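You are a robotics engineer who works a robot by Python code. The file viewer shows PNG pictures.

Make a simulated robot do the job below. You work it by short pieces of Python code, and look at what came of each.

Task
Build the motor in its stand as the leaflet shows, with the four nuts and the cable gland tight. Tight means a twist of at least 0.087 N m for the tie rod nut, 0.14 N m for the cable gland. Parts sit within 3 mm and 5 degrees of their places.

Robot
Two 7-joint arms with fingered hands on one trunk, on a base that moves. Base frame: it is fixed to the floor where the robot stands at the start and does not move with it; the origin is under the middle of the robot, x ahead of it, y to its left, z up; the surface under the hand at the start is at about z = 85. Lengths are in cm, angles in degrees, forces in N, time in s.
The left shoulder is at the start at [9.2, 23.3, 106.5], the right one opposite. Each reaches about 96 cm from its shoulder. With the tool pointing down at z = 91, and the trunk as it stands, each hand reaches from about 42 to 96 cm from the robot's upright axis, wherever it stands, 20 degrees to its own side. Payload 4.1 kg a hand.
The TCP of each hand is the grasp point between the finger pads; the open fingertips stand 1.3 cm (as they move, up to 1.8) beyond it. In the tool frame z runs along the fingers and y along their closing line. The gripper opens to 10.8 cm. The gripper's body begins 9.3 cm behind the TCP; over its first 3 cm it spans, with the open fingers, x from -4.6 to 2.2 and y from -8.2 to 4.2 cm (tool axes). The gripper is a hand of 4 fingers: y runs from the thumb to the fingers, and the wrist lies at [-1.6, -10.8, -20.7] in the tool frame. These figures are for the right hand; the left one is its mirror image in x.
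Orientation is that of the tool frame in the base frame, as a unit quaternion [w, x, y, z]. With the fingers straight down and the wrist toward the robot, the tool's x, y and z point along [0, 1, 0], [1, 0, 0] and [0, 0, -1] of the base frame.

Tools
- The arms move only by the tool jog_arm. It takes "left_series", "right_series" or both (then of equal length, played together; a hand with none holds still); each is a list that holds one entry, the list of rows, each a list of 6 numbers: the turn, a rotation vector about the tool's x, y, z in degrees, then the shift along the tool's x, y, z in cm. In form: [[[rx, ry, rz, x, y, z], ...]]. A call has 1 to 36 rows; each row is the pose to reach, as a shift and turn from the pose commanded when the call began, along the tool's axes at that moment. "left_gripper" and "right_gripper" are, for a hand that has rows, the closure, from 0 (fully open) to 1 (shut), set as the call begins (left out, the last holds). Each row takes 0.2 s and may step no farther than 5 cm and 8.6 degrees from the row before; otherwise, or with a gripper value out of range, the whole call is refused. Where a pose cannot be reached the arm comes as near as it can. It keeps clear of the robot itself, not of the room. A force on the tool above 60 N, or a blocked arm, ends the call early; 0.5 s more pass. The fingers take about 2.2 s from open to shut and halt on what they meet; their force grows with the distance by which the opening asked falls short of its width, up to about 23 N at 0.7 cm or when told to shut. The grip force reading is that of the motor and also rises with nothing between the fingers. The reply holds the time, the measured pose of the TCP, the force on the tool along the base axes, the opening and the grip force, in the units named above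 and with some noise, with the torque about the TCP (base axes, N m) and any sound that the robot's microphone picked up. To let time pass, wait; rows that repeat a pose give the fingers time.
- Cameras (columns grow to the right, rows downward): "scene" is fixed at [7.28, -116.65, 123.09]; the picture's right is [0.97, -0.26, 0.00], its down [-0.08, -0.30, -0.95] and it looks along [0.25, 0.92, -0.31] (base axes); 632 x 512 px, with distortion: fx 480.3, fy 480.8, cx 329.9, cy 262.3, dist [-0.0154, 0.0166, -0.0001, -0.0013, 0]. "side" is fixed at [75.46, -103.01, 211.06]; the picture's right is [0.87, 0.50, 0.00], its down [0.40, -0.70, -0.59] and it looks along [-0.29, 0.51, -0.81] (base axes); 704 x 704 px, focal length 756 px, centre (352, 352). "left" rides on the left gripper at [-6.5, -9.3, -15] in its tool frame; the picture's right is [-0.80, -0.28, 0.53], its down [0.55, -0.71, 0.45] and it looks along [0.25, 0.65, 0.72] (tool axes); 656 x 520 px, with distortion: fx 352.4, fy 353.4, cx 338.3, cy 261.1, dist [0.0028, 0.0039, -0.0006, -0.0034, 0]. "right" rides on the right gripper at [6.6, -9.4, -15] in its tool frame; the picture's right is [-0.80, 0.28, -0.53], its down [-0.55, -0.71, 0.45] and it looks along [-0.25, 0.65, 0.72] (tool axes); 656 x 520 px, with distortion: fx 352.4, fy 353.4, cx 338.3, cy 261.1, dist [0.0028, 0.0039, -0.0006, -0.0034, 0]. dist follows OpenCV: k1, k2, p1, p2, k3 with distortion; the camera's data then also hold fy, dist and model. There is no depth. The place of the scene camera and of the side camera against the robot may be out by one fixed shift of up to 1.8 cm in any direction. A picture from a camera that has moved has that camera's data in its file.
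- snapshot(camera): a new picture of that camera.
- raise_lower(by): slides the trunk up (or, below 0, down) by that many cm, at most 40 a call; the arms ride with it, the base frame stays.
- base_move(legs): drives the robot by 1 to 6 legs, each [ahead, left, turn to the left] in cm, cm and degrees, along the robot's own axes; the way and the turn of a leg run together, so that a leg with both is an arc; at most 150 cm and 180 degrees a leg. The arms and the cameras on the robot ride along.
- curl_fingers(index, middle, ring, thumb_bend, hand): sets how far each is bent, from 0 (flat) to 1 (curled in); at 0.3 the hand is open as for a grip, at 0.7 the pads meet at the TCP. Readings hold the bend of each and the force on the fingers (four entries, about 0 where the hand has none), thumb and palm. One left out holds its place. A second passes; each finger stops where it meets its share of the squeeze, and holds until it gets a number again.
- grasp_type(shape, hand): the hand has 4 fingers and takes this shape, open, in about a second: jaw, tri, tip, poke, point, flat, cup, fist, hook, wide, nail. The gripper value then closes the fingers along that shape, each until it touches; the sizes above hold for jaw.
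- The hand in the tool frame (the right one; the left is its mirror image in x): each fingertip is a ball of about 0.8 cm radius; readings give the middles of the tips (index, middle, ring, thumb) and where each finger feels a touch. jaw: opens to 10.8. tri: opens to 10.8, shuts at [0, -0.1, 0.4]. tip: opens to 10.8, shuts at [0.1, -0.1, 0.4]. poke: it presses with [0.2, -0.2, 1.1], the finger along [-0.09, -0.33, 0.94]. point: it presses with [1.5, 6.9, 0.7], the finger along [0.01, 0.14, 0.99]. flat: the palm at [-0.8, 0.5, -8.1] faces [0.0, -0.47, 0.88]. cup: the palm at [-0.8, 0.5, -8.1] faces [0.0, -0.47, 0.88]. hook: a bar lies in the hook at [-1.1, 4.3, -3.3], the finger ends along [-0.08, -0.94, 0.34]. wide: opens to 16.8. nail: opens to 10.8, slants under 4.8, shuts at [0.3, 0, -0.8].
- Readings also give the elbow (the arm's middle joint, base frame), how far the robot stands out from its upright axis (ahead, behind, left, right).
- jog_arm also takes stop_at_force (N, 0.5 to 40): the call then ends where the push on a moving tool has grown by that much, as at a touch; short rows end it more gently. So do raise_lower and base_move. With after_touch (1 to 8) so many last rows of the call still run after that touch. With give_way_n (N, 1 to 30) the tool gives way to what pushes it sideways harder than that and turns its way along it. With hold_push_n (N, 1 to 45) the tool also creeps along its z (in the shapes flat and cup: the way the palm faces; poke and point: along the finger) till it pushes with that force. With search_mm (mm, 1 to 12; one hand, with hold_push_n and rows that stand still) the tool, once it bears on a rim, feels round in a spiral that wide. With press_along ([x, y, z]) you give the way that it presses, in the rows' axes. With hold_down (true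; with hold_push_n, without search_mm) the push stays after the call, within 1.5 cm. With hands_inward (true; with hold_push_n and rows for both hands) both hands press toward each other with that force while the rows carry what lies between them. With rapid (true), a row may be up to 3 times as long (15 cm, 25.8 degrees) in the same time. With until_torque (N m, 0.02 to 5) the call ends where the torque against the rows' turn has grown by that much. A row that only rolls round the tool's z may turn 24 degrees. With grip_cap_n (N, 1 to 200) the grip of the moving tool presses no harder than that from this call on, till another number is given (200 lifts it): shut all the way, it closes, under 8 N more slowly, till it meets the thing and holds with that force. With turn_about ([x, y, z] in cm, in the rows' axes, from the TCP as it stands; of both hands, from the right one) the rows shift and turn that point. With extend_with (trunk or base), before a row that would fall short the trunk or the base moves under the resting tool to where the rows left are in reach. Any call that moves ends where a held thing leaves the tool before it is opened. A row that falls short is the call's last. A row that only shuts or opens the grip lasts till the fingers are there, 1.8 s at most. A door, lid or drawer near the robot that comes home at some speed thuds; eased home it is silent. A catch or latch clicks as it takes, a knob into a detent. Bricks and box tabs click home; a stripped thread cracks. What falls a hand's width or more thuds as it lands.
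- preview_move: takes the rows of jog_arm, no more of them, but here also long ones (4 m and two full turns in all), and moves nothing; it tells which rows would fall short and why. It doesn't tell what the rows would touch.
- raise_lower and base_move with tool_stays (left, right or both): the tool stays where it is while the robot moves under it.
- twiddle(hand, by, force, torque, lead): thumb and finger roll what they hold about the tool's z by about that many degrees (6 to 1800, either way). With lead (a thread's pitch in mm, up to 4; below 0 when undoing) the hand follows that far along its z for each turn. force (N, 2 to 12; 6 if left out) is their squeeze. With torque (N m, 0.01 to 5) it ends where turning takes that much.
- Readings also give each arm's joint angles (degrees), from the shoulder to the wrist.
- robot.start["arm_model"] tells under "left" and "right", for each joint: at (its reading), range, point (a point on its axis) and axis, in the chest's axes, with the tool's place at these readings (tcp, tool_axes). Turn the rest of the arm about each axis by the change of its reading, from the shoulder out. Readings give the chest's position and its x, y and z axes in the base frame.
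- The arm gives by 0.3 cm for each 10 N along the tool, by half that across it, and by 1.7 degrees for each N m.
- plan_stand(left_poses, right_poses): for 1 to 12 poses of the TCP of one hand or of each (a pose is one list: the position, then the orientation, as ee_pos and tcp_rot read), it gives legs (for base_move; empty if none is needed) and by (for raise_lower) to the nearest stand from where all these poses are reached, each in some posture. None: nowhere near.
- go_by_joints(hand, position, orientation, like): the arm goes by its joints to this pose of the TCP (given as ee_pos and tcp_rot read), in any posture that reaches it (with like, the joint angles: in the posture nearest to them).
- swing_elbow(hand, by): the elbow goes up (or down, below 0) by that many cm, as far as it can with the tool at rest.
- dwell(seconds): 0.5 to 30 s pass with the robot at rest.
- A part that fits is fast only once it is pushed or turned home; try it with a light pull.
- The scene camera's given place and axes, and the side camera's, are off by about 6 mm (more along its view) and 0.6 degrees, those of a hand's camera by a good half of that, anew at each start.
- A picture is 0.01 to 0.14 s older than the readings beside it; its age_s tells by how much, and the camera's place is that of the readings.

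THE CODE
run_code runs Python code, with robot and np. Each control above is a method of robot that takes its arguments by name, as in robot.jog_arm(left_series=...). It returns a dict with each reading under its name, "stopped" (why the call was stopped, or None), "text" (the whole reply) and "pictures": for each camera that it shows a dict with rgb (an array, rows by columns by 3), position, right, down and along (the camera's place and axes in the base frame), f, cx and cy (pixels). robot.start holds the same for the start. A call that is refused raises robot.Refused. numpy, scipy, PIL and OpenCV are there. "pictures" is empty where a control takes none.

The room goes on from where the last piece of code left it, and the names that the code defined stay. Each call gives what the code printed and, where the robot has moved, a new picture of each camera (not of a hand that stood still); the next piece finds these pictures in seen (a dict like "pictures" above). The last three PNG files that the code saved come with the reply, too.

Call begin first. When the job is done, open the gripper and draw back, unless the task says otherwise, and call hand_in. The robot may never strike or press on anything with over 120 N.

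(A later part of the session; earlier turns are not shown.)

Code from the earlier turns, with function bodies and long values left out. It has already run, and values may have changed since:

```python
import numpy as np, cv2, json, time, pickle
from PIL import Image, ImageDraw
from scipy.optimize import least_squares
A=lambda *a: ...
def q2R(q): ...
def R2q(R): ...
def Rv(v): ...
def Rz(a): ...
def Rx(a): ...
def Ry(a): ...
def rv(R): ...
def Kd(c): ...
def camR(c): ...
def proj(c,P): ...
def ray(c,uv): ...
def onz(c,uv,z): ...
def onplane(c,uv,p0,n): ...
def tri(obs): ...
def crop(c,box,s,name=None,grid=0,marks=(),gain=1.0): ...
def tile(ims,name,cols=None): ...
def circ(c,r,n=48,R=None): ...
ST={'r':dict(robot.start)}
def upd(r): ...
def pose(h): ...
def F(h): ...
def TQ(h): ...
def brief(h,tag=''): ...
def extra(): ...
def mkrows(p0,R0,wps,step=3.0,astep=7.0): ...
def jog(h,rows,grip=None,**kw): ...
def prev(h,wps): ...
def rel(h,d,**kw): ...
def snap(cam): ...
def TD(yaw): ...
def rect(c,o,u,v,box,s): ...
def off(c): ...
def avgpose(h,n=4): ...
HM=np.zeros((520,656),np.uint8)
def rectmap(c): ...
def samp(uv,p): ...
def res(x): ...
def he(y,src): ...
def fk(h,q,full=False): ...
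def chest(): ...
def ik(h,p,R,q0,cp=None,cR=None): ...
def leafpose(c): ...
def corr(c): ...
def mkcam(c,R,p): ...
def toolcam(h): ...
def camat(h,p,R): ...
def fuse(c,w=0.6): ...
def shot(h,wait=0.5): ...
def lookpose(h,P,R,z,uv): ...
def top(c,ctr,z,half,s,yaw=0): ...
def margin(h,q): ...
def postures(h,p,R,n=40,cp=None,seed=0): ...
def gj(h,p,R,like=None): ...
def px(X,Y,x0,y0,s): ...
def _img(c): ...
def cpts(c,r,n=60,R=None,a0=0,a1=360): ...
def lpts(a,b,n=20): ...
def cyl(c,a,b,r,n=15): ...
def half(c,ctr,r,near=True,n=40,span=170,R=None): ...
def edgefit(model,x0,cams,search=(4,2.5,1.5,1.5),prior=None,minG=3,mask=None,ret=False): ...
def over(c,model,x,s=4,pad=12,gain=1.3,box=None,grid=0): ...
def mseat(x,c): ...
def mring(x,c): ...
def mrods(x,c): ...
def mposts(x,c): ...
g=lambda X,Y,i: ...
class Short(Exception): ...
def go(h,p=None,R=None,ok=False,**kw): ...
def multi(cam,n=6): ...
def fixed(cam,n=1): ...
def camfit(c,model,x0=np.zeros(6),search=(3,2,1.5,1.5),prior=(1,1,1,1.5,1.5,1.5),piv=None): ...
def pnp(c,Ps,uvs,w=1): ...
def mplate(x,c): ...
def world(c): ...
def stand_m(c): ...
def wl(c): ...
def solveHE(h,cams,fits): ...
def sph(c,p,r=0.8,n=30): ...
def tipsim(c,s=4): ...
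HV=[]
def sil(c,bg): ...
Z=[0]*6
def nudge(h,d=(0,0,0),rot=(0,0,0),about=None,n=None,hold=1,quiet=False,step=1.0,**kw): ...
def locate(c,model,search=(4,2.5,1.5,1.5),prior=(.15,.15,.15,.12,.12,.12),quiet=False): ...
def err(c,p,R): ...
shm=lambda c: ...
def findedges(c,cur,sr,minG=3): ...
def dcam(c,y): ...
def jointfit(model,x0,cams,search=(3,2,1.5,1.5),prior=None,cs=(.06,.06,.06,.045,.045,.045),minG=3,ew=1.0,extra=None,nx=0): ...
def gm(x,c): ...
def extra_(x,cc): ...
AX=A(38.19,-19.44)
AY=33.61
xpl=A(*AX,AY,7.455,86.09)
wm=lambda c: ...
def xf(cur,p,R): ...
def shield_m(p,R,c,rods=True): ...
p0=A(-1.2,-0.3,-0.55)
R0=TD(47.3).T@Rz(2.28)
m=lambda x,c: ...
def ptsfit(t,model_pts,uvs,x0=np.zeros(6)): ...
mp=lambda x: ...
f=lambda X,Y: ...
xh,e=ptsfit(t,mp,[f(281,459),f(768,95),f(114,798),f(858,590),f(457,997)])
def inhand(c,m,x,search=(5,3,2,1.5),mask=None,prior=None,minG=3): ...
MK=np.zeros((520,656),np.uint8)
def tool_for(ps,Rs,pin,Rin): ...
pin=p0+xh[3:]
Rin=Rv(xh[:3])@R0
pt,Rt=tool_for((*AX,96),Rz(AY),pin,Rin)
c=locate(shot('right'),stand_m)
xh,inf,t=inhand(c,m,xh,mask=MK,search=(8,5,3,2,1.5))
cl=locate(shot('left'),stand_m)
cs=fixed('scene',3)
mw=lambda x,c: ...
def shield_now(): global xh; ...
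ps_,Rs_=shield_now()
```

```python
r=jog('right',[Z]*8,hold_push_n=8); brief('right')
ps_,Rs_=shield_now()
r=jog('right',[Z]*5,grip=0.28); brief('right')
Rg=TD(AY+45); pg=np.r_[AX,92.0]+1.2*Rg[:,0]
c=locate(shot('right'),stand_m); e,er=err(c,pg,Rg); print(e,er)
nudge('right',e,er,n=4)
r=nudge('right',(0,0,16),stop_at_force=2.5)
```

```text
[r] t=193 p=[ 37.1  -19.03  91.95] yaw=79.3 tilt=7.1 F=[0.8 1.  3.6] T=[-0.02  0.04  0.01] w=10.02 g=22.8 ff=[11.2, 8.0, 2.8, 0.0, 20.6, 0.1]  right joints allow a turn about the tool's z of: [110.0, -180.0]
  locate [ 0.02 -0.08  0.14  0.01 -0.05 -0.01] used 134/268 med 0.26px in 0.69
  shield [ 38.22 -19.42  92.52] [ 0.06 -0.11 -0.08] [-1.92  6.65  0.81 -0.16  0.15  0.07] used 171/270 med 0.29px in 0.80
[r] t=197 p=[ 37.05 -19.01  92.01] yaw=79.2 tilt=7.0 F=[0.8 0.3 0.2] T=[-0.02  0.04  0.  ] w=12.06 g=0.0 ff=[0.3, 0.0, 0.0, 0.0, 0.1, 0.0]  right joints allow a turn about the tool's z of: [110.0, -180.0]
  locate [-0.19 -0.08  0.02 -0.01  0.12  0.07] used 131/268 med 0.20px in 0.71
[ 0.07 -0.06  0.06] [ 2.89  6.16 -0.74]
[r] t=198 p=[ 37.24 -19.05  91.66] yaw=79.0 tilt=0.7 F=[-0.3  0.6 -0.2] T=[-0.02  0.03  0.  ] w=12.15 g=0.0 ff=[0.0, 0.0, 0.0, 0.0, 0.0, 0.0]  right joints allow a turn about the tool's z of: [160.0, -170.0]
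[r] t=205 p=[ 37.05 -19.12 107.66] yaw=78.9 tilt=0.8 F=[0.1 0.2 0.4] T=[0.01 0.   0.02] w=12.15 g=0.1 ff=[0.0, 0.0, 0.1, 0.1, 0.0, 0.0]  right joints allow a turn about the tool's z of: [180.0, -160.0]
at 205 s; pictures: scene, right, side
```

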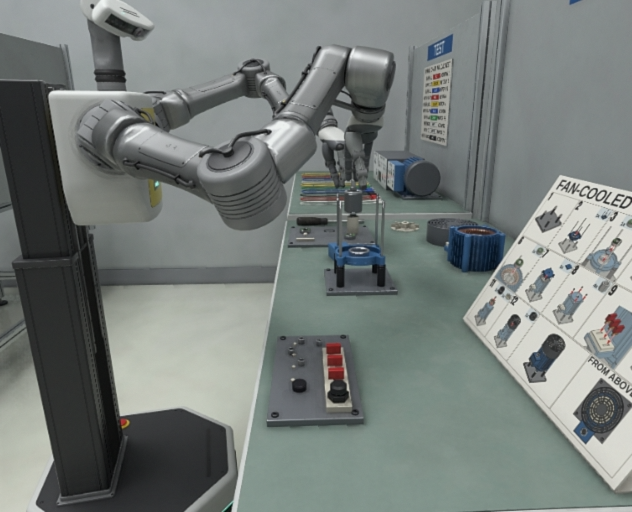

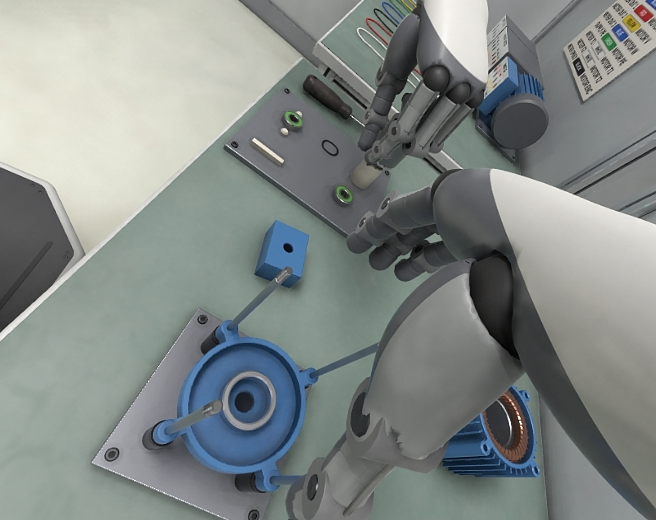

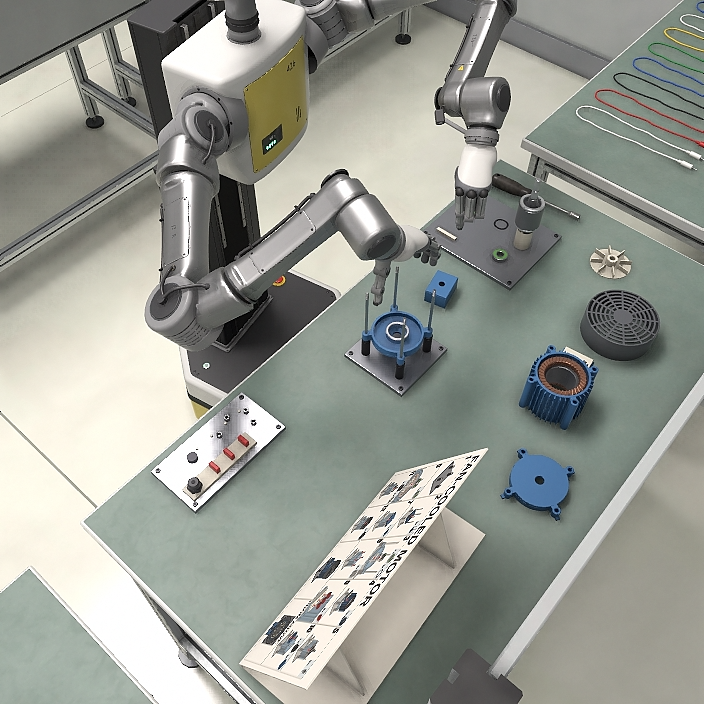

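```python
V=[shot('right')]
go('left',A(35,40,122),TD(-30),via=[(A(38,8,116),TD(-60))])
r=upd(robot.grasp_type(shape='nail',hand='right')); print(r['right_gripper_width'],r['right_fingertips'])
for y,uv in ((60,(200,330)),(10,(200,330))):
    go('right',lookpose('right',(*AX,92),TD(y),108,uv),TD(y)); V.append(shot('right'))
for c in V: c['mask']=HM
def m2(x,c):
    p=A(*x[:3]); return shield_m(p,Rz(x[3]),c)+[cpts(p+A(0,0,x[4]),x[5],40),cpts(p+A(0,0,x[4]),x[6],40)]+mplate(xpl,c)
x2,V,inf=jointfit(m2,[*AX,92.52,AY,0.1,2.24,1.8],V,search=(3,2,1.5)); print(x2,inf)
tile([over(c,lambda x,c:m2(x,c)[:-4],x2,5,box=(*(proj(c,(*AX,92.5))-75),*(proj(c,(*AX,92.5))+75))) for c in V[1:]],'a.png')
```

```text
[l] t=210 p=[ 34.88  40.1  121.82] yaw=-30.1 tilt=0.3 F=[-0.1  0.4  0.6] T=[0.   0.02 0.04] w=0.51 g=0.1 ff=[0.1, 0.0, 0.1, 0.1, 0.0, 0.0]  left joints allow a turn about the tool's z of: [180.0, -170.0]
10.24 [[-0.03, 5.96, 0.25], [-1.04, -0.39, -4.97], [-2.67, -0.71, -5.41], [-0.66, -6.11, 0.27]]
[r] t=212 p=[ 41.13 -25.18 107.91] yaw=59.5 tilt=0.2 F=[-0.6 -0.1  0.9] T=[0.04 0.   0.01] w=10.21 g=0.0 ff=[0.0, 0.1, 0.0, 0.0, 0.0, 0.0]  right joints allow a turn about the tool's z of: [200.0, -160.0]
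[r] t=216 p=[ 35.53 -25.28 108.02] yaw=10.4 tilt=0.5 F=[ 0.4 -0.1  0.7] T=[0.   0.02 0.06] w=10.21 g=0.1 ff=[0.0, 0.1, 0.0, 0.0, 0.0, 0.0]  right joints allow a turn about the tool's z of: [120.0, -220.0]
[ 38.17 -19.46  92.48  33.64   0.11   2.27   1.81] 388:0.16 434:0.16 435:0.14
at 216 s; pictures: scene, right, left, side, a.png
```

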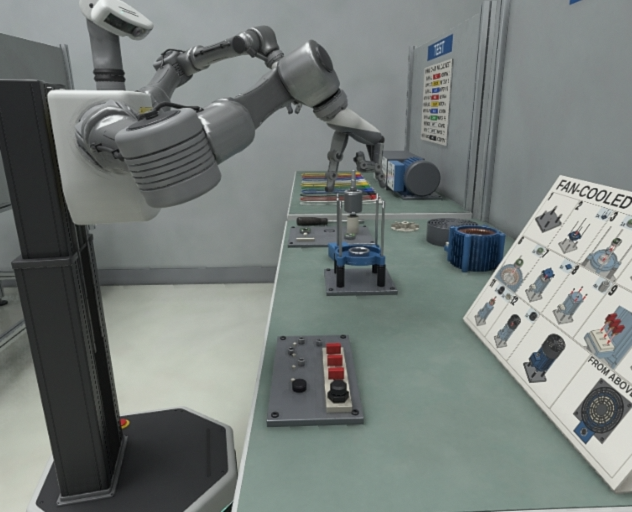

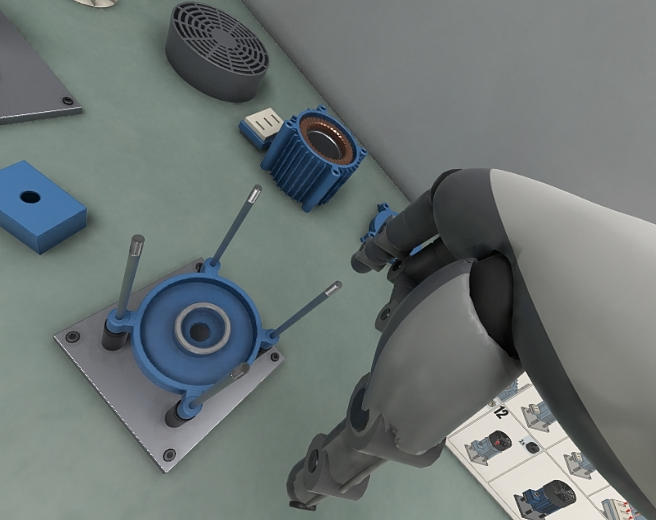

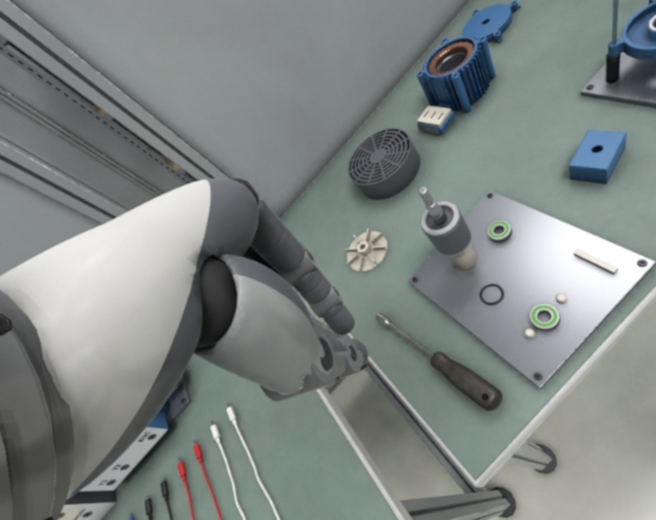

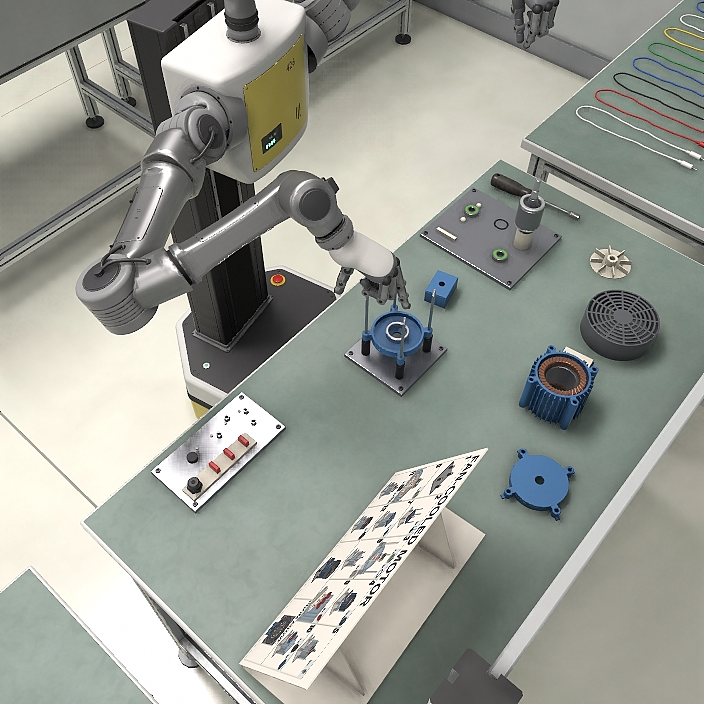

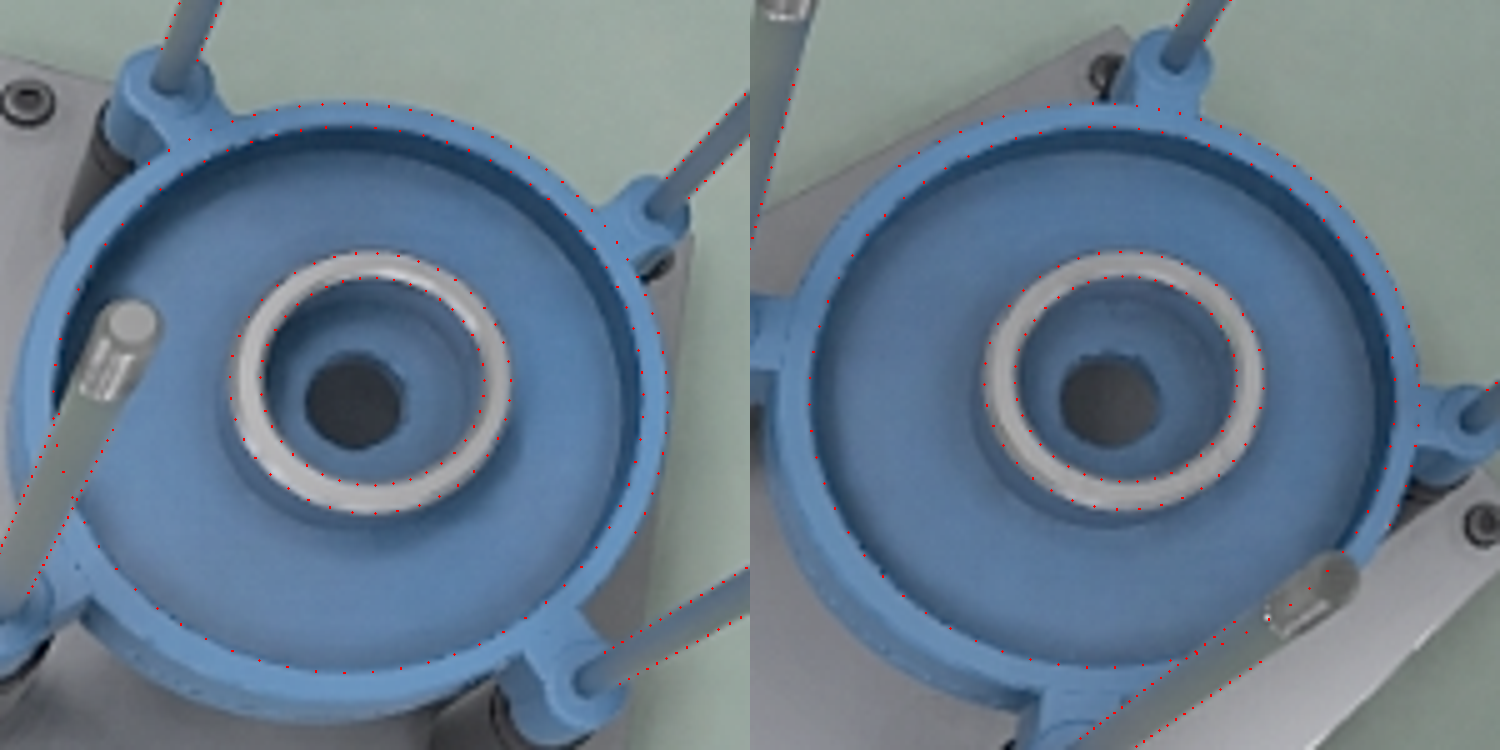

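```python
AX=A(38.18,-19.45)
def base_to(x,y,hd=0,**kw):
    b=ST['r']['robot x, y, heading']; d=Rz(-b[2])@A(x-b[0],y-b[1],0)
    r=upd(robot.base_move(legs=[[float(d[0]),float(d[1]),float(hd-b[2])]],**kw)); print('base',r['robot x, y, heading'],r['stopped'],extra())
    if r['stopped']: raise Short('base')
go('right',A(35,-25,114),TD(20))
base_to(-20,42)
T2=[]
ps=[(lookpose('right',(40,22,86),TD(y),z,uv),TD(y)) for y,z,uv in [(-10,100,(170,300)),(40,100,(170,300)),(85,101,(170,280))]]
print([p for p,_ in ps]); print(prev('right',ps))
print(tri([(locate(shot('left'),stand_m) if False else HV[0],(0,0)),(fixed('side'),(523,246))]) if False else onz(fixed('side'),(523,246),86.4))
```

```text
[r] t=217 p=[ 34.85 -24.88 114.01] yaw=20.1 tilt=0.4 F=[ 0.2 -0.5  0. ] T=[ 0.02 -0.05 -0.01] w=10.21 g=0.0 ff=[0.0, 0.1, 0.1, 0.0, 0.0, 0.0]  right joints allow a turn about the tool's z of: [130.0, -200.0]
base [-19.75, 41.78, -0.4] None 
[array([ 34.93,  14.14, 100.  ]), array([ 42.76,  13.06, 100.  ]), array([ 49.15,  15.6 , 101.  ])]
every row is in reach
right fingertips at the last pose, as now bent (base frame): [[49.6, 21.5, 100.5], [50.1, 15.0, 105.9], [51.7, 14.5, 106.9], [49.3, 9.3, 100.8]]
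[49.67 20.51 86.4 ]
at 220 s; pictures: scene, right, left, side
```

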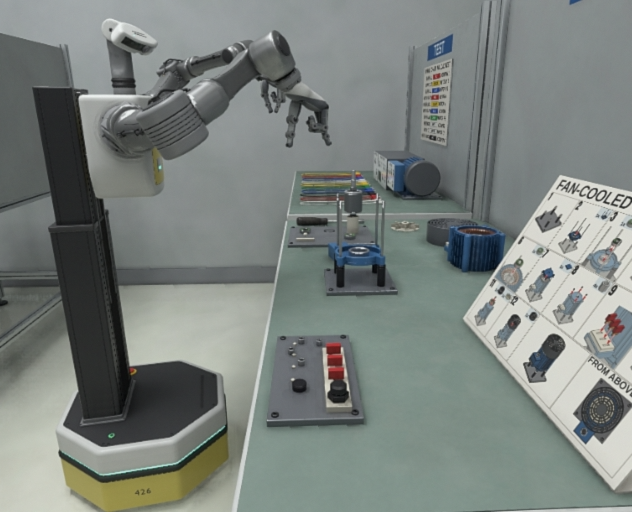

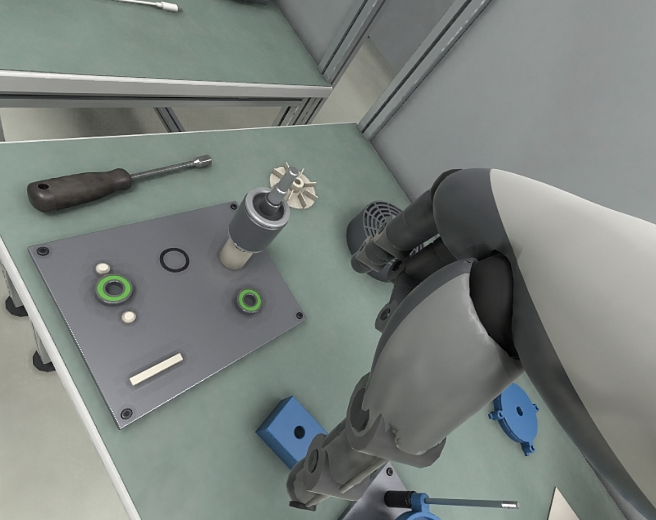

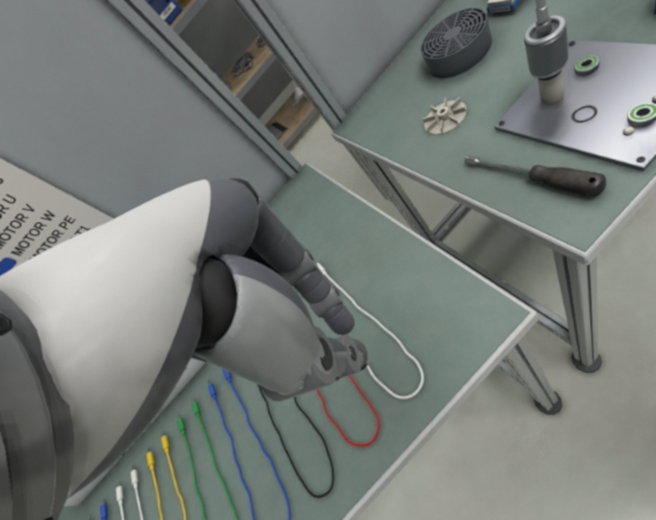

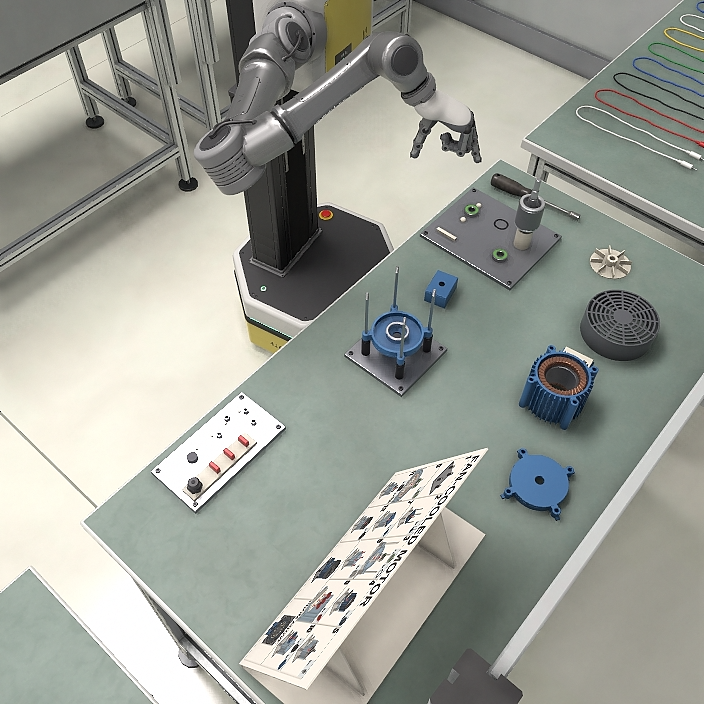

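```python
c=shot('right'); T2=[c]
print(tri([(c,(293,171)),(fixed('side'),(538.5,181)),(fixed('scene'),(353.3,171))]))
ps=[(lookpose('right',(42,22,86),TD(y),z,uv),TD(y)) for y,z,uv in [(-25,109,(170,300)),(45,109,(170,300)),(95,109,(170,280))]]
for p,R in ps:
    go('right',p,R); T2.append(shot('right'))
print(ST['r']['right_joint angles'])
tile([crop(c,(30,130,350,450),2.5,grid=50,gain=1.3) for c in T2],'a.png',2)
```

```text
(array([ 49.32,  21.31, 104.58]), array([1.94, 0.69, 0.69]))
[r] t=222 p=[ 31.66  14.54 110.42] yaw=-13.2 tilt=0.1 F=[-0.1 -0.8 -0.6] T=[ 0.   -0.02  0.01] w=10.21 g=0.1 ff=[0.1, 0.0, 0.0, 0.0, 0.0, 0.1]  right hand out of reach, approached as far as the arm can: row 6 (row 6: joint 4, 6 at its end (1 is at the shoulder); short by 1.2 cm and 5.0 degrees) | right joints allow a turn about the tool's z of: [80.0, -250.0]
q [53.7, 65.5, -23.9, 144.6, 66.7, -115.2, 84.5]
Traceback (most recent call last):
  File "code42", line 5, in <module>
    go('right',p,R); T2.append(shot('right'))
    ~~^^^^^^^^^^^^^
Short: move ended short
at 222 s; pictures: scene, right, side
```

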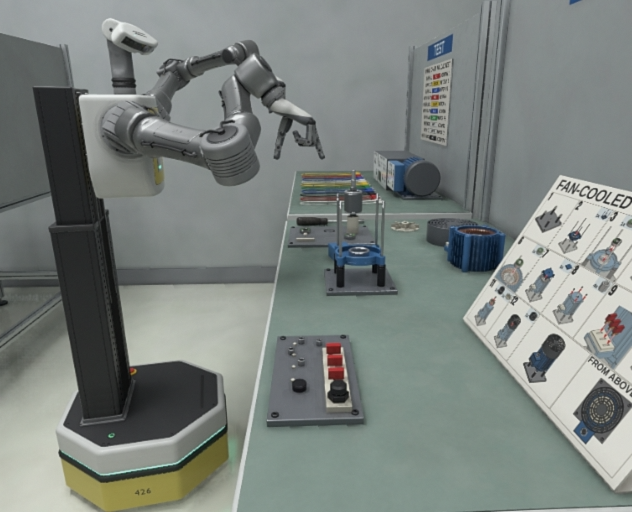

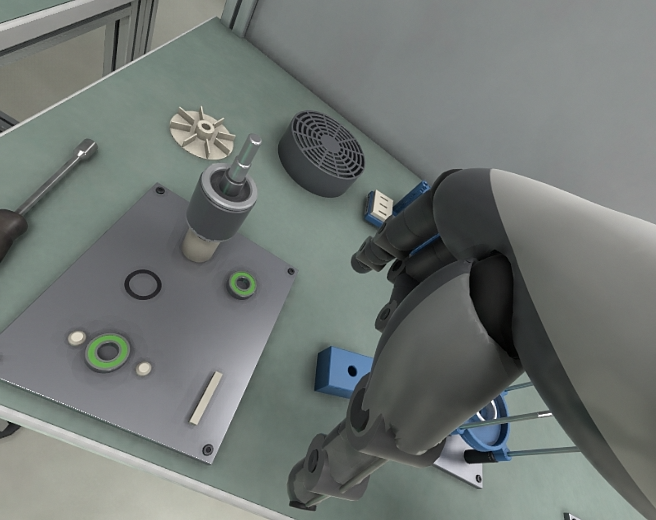

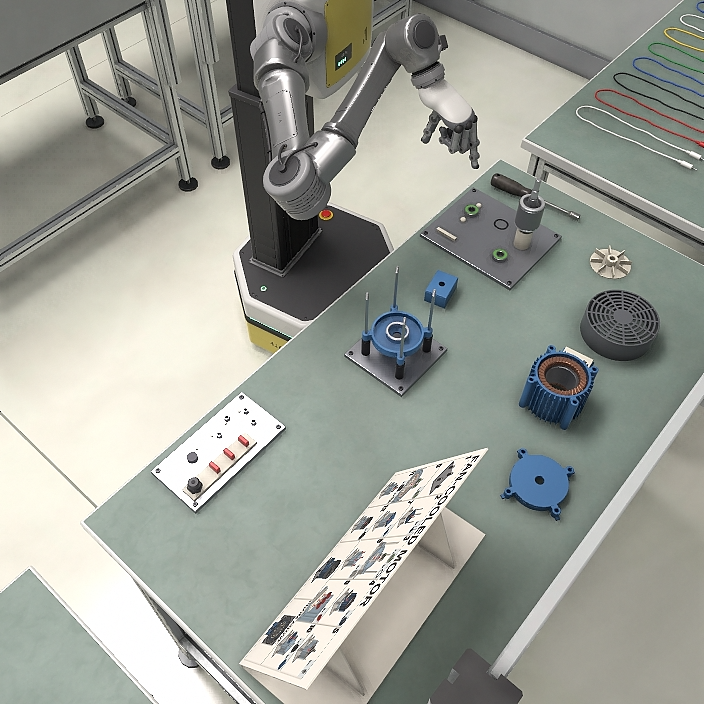

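```python
T2.append(shot('right'))
go('right',A(40,10,110),TD(30))
base_to(-23,52,tool_stays='right')
print(ST['r']['right_joint angles'],ST['r']['right_elbow'])
for p,R in ps[1:]:
    go('right',p,R); T2.append(shot('right')); print(ST['r']['right_joint angles'],ST['r']['right_elbow'])
tile([crop(c,(30,120,350,440),2.5,grid=50,gain=1.3) for c in T2],'a.png',2)
```

```text
[r] t=224 p=[ 39.97  10.09 110.08] yaw=30.3 tilt=0.4 F=[0.3 0.  0.4] T=[ 0.   -0.02  0.01] w=10.21 g=0.0 ff=[0.0, 0.0, 0.0, 0.0, 0.0, 0.0]  right joints allow a turn about the tool's z of: [180.0, -190.0]
base [-22.86, 51.75, 0.2] None 
[44.5, 75.5, -14.2, 106.1, 87.7, -82.1, 6.2] [2.32, -6.52, 114.61]
[r] t=228 p=[ 43.23  10.11 108.9 ] yaw=45.6 tilt=0.2 F=[-0.1 -0.5 -0.8] T=[0.03 0.   0.01] w=10.21 g=0.0 ff=[0.0, 0.0, 0.1, 0.1, 0.1, 0.0]  right joints allow a turn about the tool's z of: [210.0, -70.0]
[50.7, 69.5, -16.7, 93.7, 93.2, -86.0, -14.5] [6.22, -3.86, 113.99]
[r] t=231 p=[ 52.33  12.91 109.15] yaw=88.6 tilt=0.2 F=[-0.1  1.   0.5] T=[-0.01 -0.02 -0.01] w=10.21 g=0.0 ff=[0.0, 0.0, 0.1, 0.0, 0.0, 0.0]  right hand out of reach, approached as far as the arm can: row 8 (row 8: the arm is stretched; short by 1.4 cm and 6.0 degrees) | right joints allow a turn about the tool's z of: [220.0, 0.0]
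q [86.4, 44.4, -30.1, 25.4, 91.2, -109.9, -81.2]
Traceback (most recent call last):
  File "code43", line 6, in <module>
    go('right',p,R); T2.append(shot('right')); print(ST['r']['right_joint angles'],ST['r']['right_elbow'])
    ~~^^^^^^^^^^^^^
Short: move ended short
at 231 s; pictures: scene, right, left, side
```

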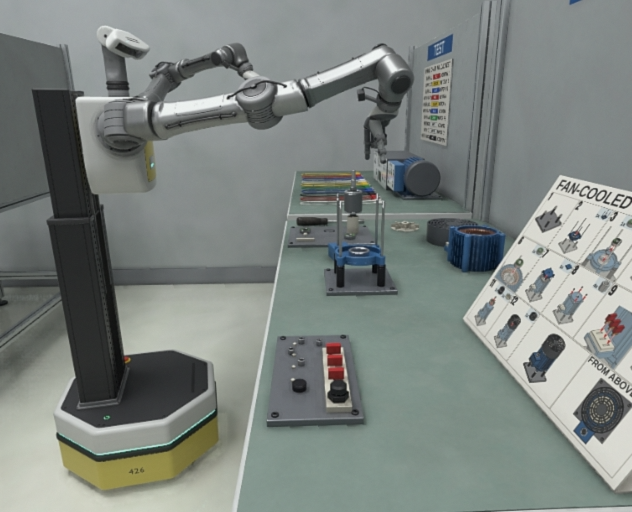

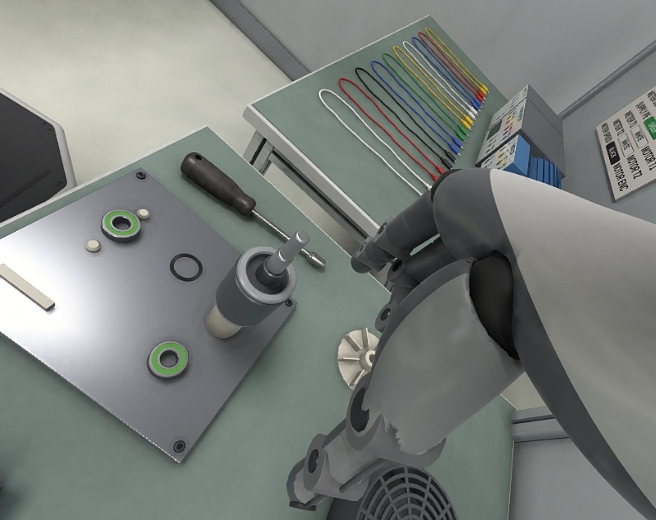

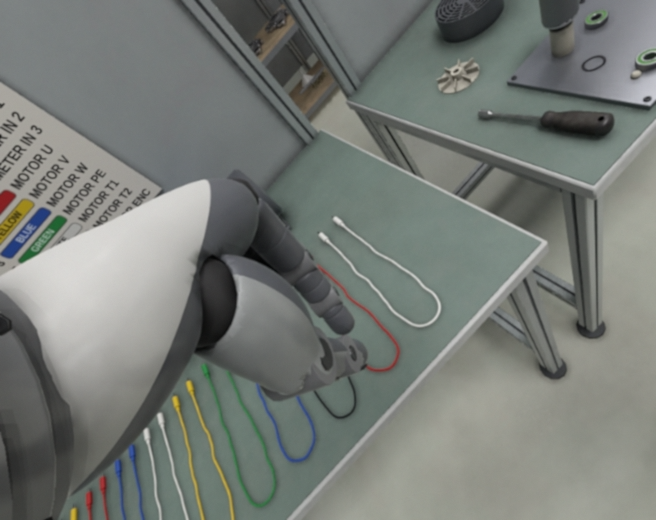

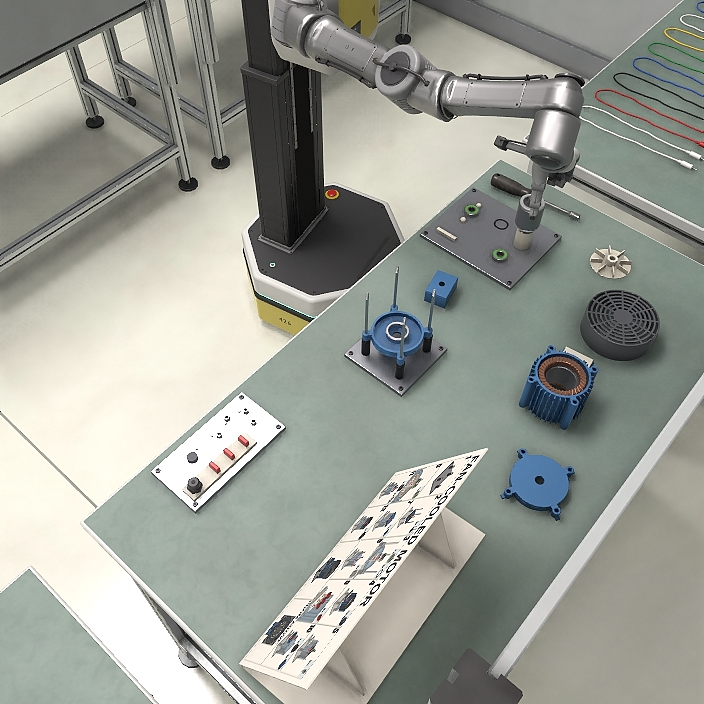

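```python
T2.append(shot('right'))
go('right',A(40,14,110),TD(40))
for c in T2: c['mask']=HM
iv=[0,1,3]
Pw,e=tri([(T2[0],(174.5,260.5)),(T2[1],(142.5,284.5)),(T2[3],(186,267))]); print(Pw,e)
Pa,e=tri([(T2[0],(115,288)),(T2[1],(108,351)),(T2[3],(121,223))]); print(Pa,e)
Pb,e=tri([(T2[0],(250,299)),(T2[1],(243,283.5)),(T2[3],(169,358.5))]); print(Pb,e)
ims=[]
for Pq in (Pw,Pa,Pb):
    for c in T2: u=proj(c,Pq); ims.append(crop(c,(*(u-32),*(u+32)),6,gain=1.3))
tile(ims,'a.png',4)
ims=[]
for c in T2: u=proj(c,(49.3,21.3,96)); ims.append(crop(c,(u[0]-65,u[1]-85,u[0]+65,u[1]+85),3.2,gain=1.3,grid=20))
tile(ims,'b.png')
```

```text
[r] t=233 p=[ 39.64  14.19 110.08] yaw=39.9 tilt=0.2 F=[0.1 0.3 0.7] T=[0.01 0.01 0.02] w=10.21 g=0.0 ff=[0.1, 0.0, 0.1, 0.1, 0.0, 0.0]  right joints allow a turn about the tool's z of: [200.0, -160.0]
[42.59 24.8  86.07] [0.68 0.99 0.48]
[34.98 24.89 87.18] [0.82 1.06 0.65]
[46.34 15.05 87.13] [0.67 0.45 0.82]
at 233 s; pictures: scene, right, side, a.png, b.png
```

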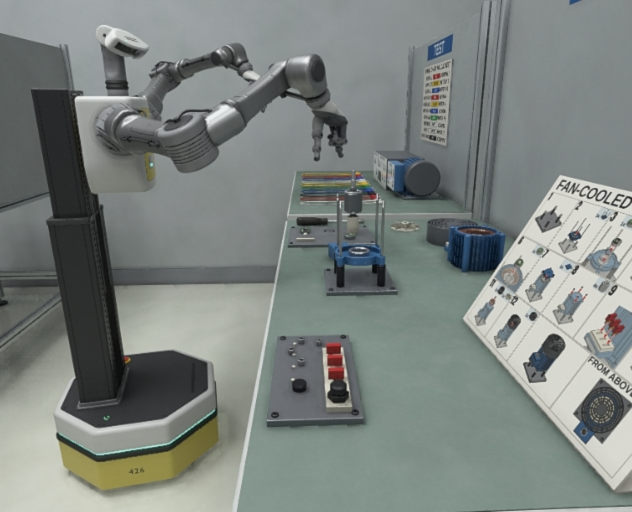

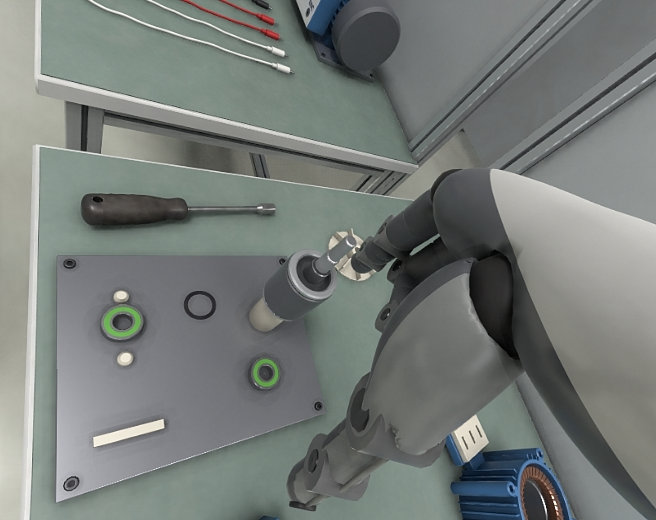

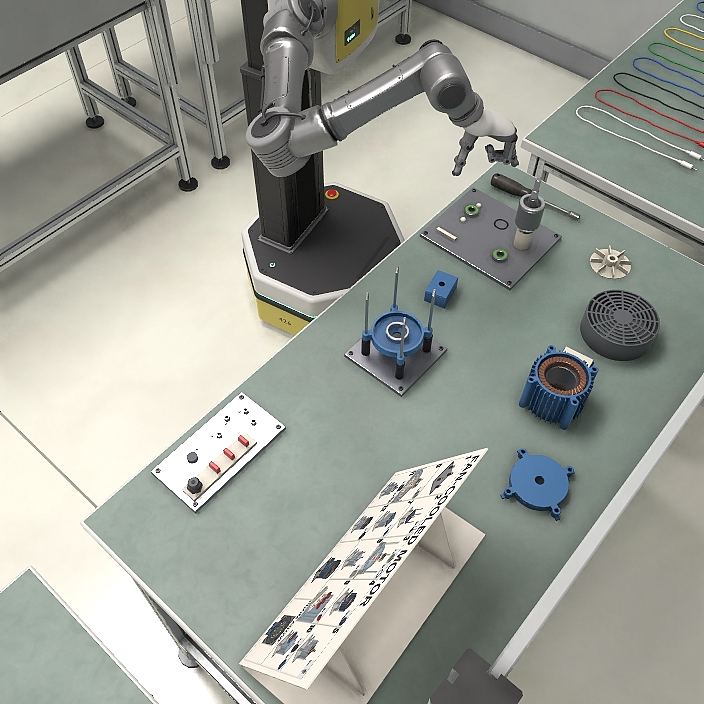

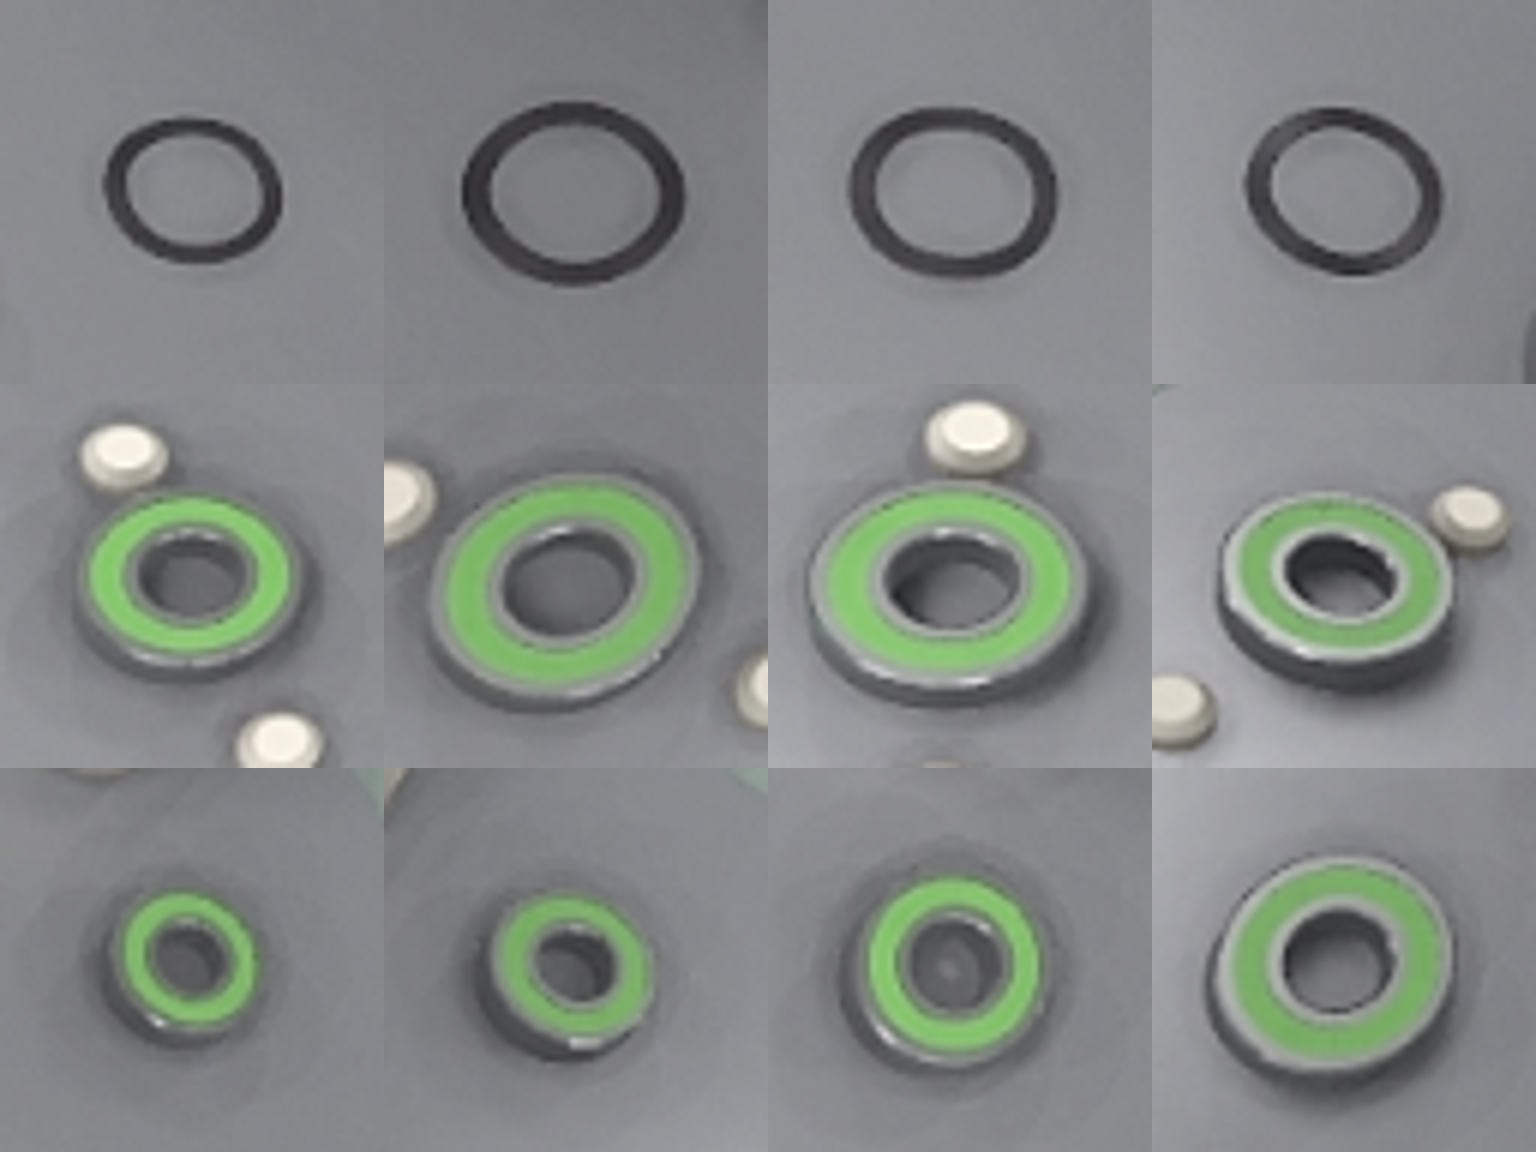

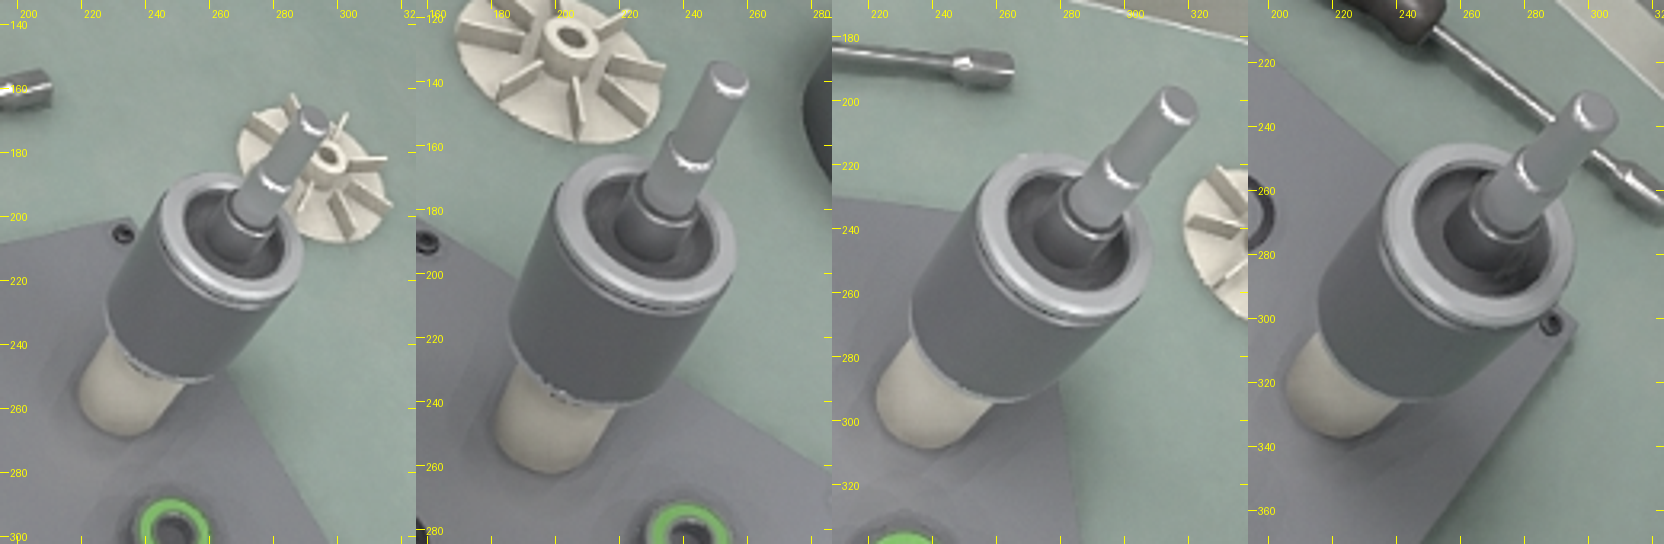

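```python
def rings(x,c,rs): return [cpts(x[:3],r,36) for r in rs]
def mt2(x,c):
    return rings(x[0:3],c,x[3:5])+rings(x[5:8],c,x[8:10])+rings(x[10:13],c,x[13:15])
x0=[*Pw,1.6,1.25,*Pa,1.5,0.95,*Pb,1.35,0.8]
xt,T2f,inf=jointfit(mt2,x0,T2,search=(2,1.5,1.2)); print(xt.reshape(3,5),inf)
for nm,pq,ro,ri in (('A',xt[5:8],1.75,0.75),('B',xt[10:13],1.6,0.6)):
    mm=lambda x,c:[half(c,pq,x[0],False,span=140),half(c,pq,x[1],True,span=140),half(c,(pq[0],pq[1],x[2]),x[0],True,span=100)]
    print(nm,edgefit(mm,[ro,ri,86.1],T2f,search=(1.5,1.2,1),minG=2))
def mrot(x,c):
    a=A(x[0],x[1],0); z=lambda h:a+A(0,0,h)
    return cyl(c,z(92.5),z(97),x[2])+cyl(c,z(86.5),z(88.5),x[3],8)+cyl(c,z(102.3),z(104.2),x[4],8)+cyl(c,z(100.3),z(101.4),x[5],5)+[half(c,z(x[6]),x[4]-.05,False,12),half(c,z(x[7]),x[2],True,20,130),half(c,z(x[8]),x[3],True,16,140),cpts(z(x[9]),x[10],30)]
xro,inf=edgefit(mrot,[49.3,21.3,2.4,1.5,0.5,0.6,104.6,92,86.1,98.2,1.8],T2f,search=(3,2,1.5,1.2),minG=2); print(xro,inf)
ims=[]
for c in T2f: u=proj(c,(49.3,21.3,96)); ims.append(over(c,mrot,xro,3.2,box=(u[0]-65,u[1]-85,u[0]+65,u[1]+85)))
tile(ims,'b.png')
cs=fixed('scene',4); crop(cs,(325,160,385,250),9,'a.png',grid=10,marks=[proj(cs,(49.3,21.3,z)) for z in range(86,106,2)]);
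```

```text
[[42.54 24.83 86.22  1.71  1.29]
 [35.01 24.89 87.16  1.59  0.9 ]
 [46.28 15.09 87.06  1.48  0.81]] 205:0.22 206:0.21 197:0.18 199:0.19
A (array([ 1.67,  0.85, 86.1 ]), 'used 346/480 med 0.33px in 0.76')
B (array([ 1.49,  0.81, 85.59]), 'used 438/480 med 0.19px in 0.92')
[ 49.05  21.23   2.71   1.79   0.59   0.73 104.32  93.    86.27  98.75   1.9 ] used 564/600 med 0.15px in 0.93
at 233 s; pictures: b.png, a.png
```

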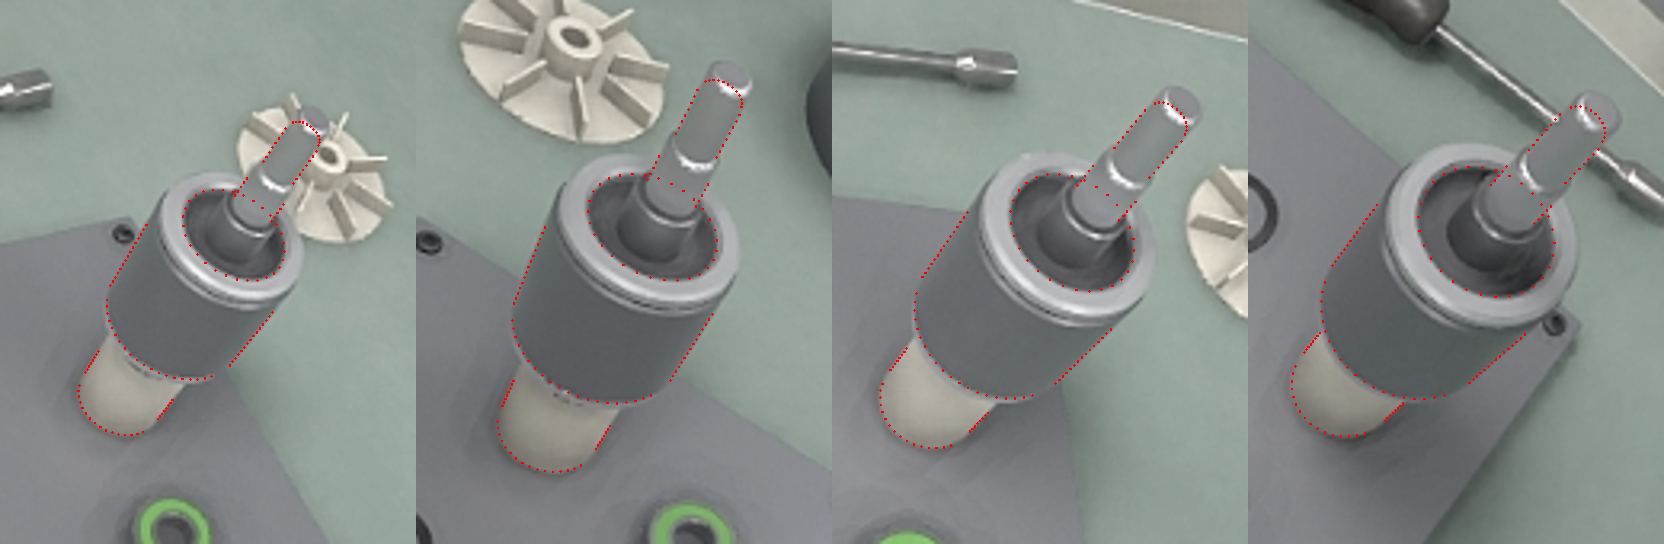

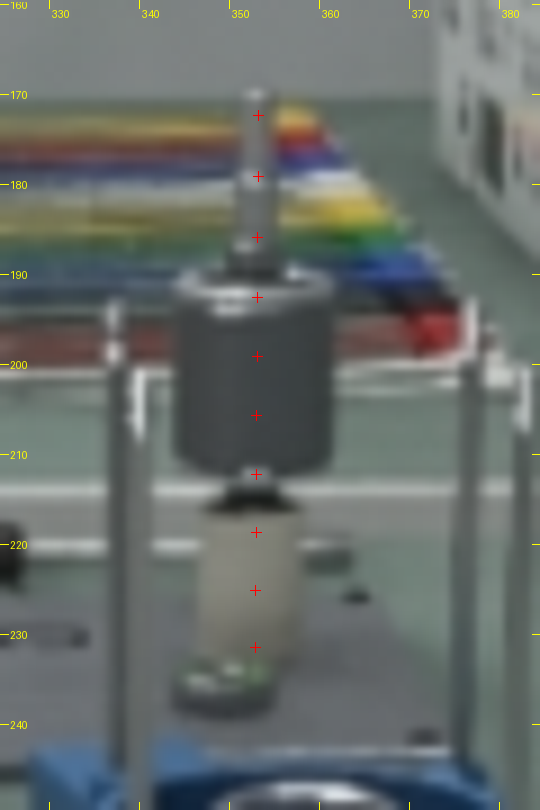

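```python
ims=[]
for pq in (xt[5:8],xt[10:13]):
    for c in T2f:
        im=top(c,pq,87.15,2.5,70); d=ImageDraw.Draw(im)
        for r_ in (0.75,1.75):
            for a in range(0,360,15): X=175+70*r_*np.cos(np.radians(a)); Y=175+70*r_*np.sin(np.radians(a)); d.ellipse([X-1,Y-1,X+1,Y+1],fill='red')
        ims.append(im)
tile(ims,'a.png',4)
```

```text
at 233 s; pictures: a.png
```

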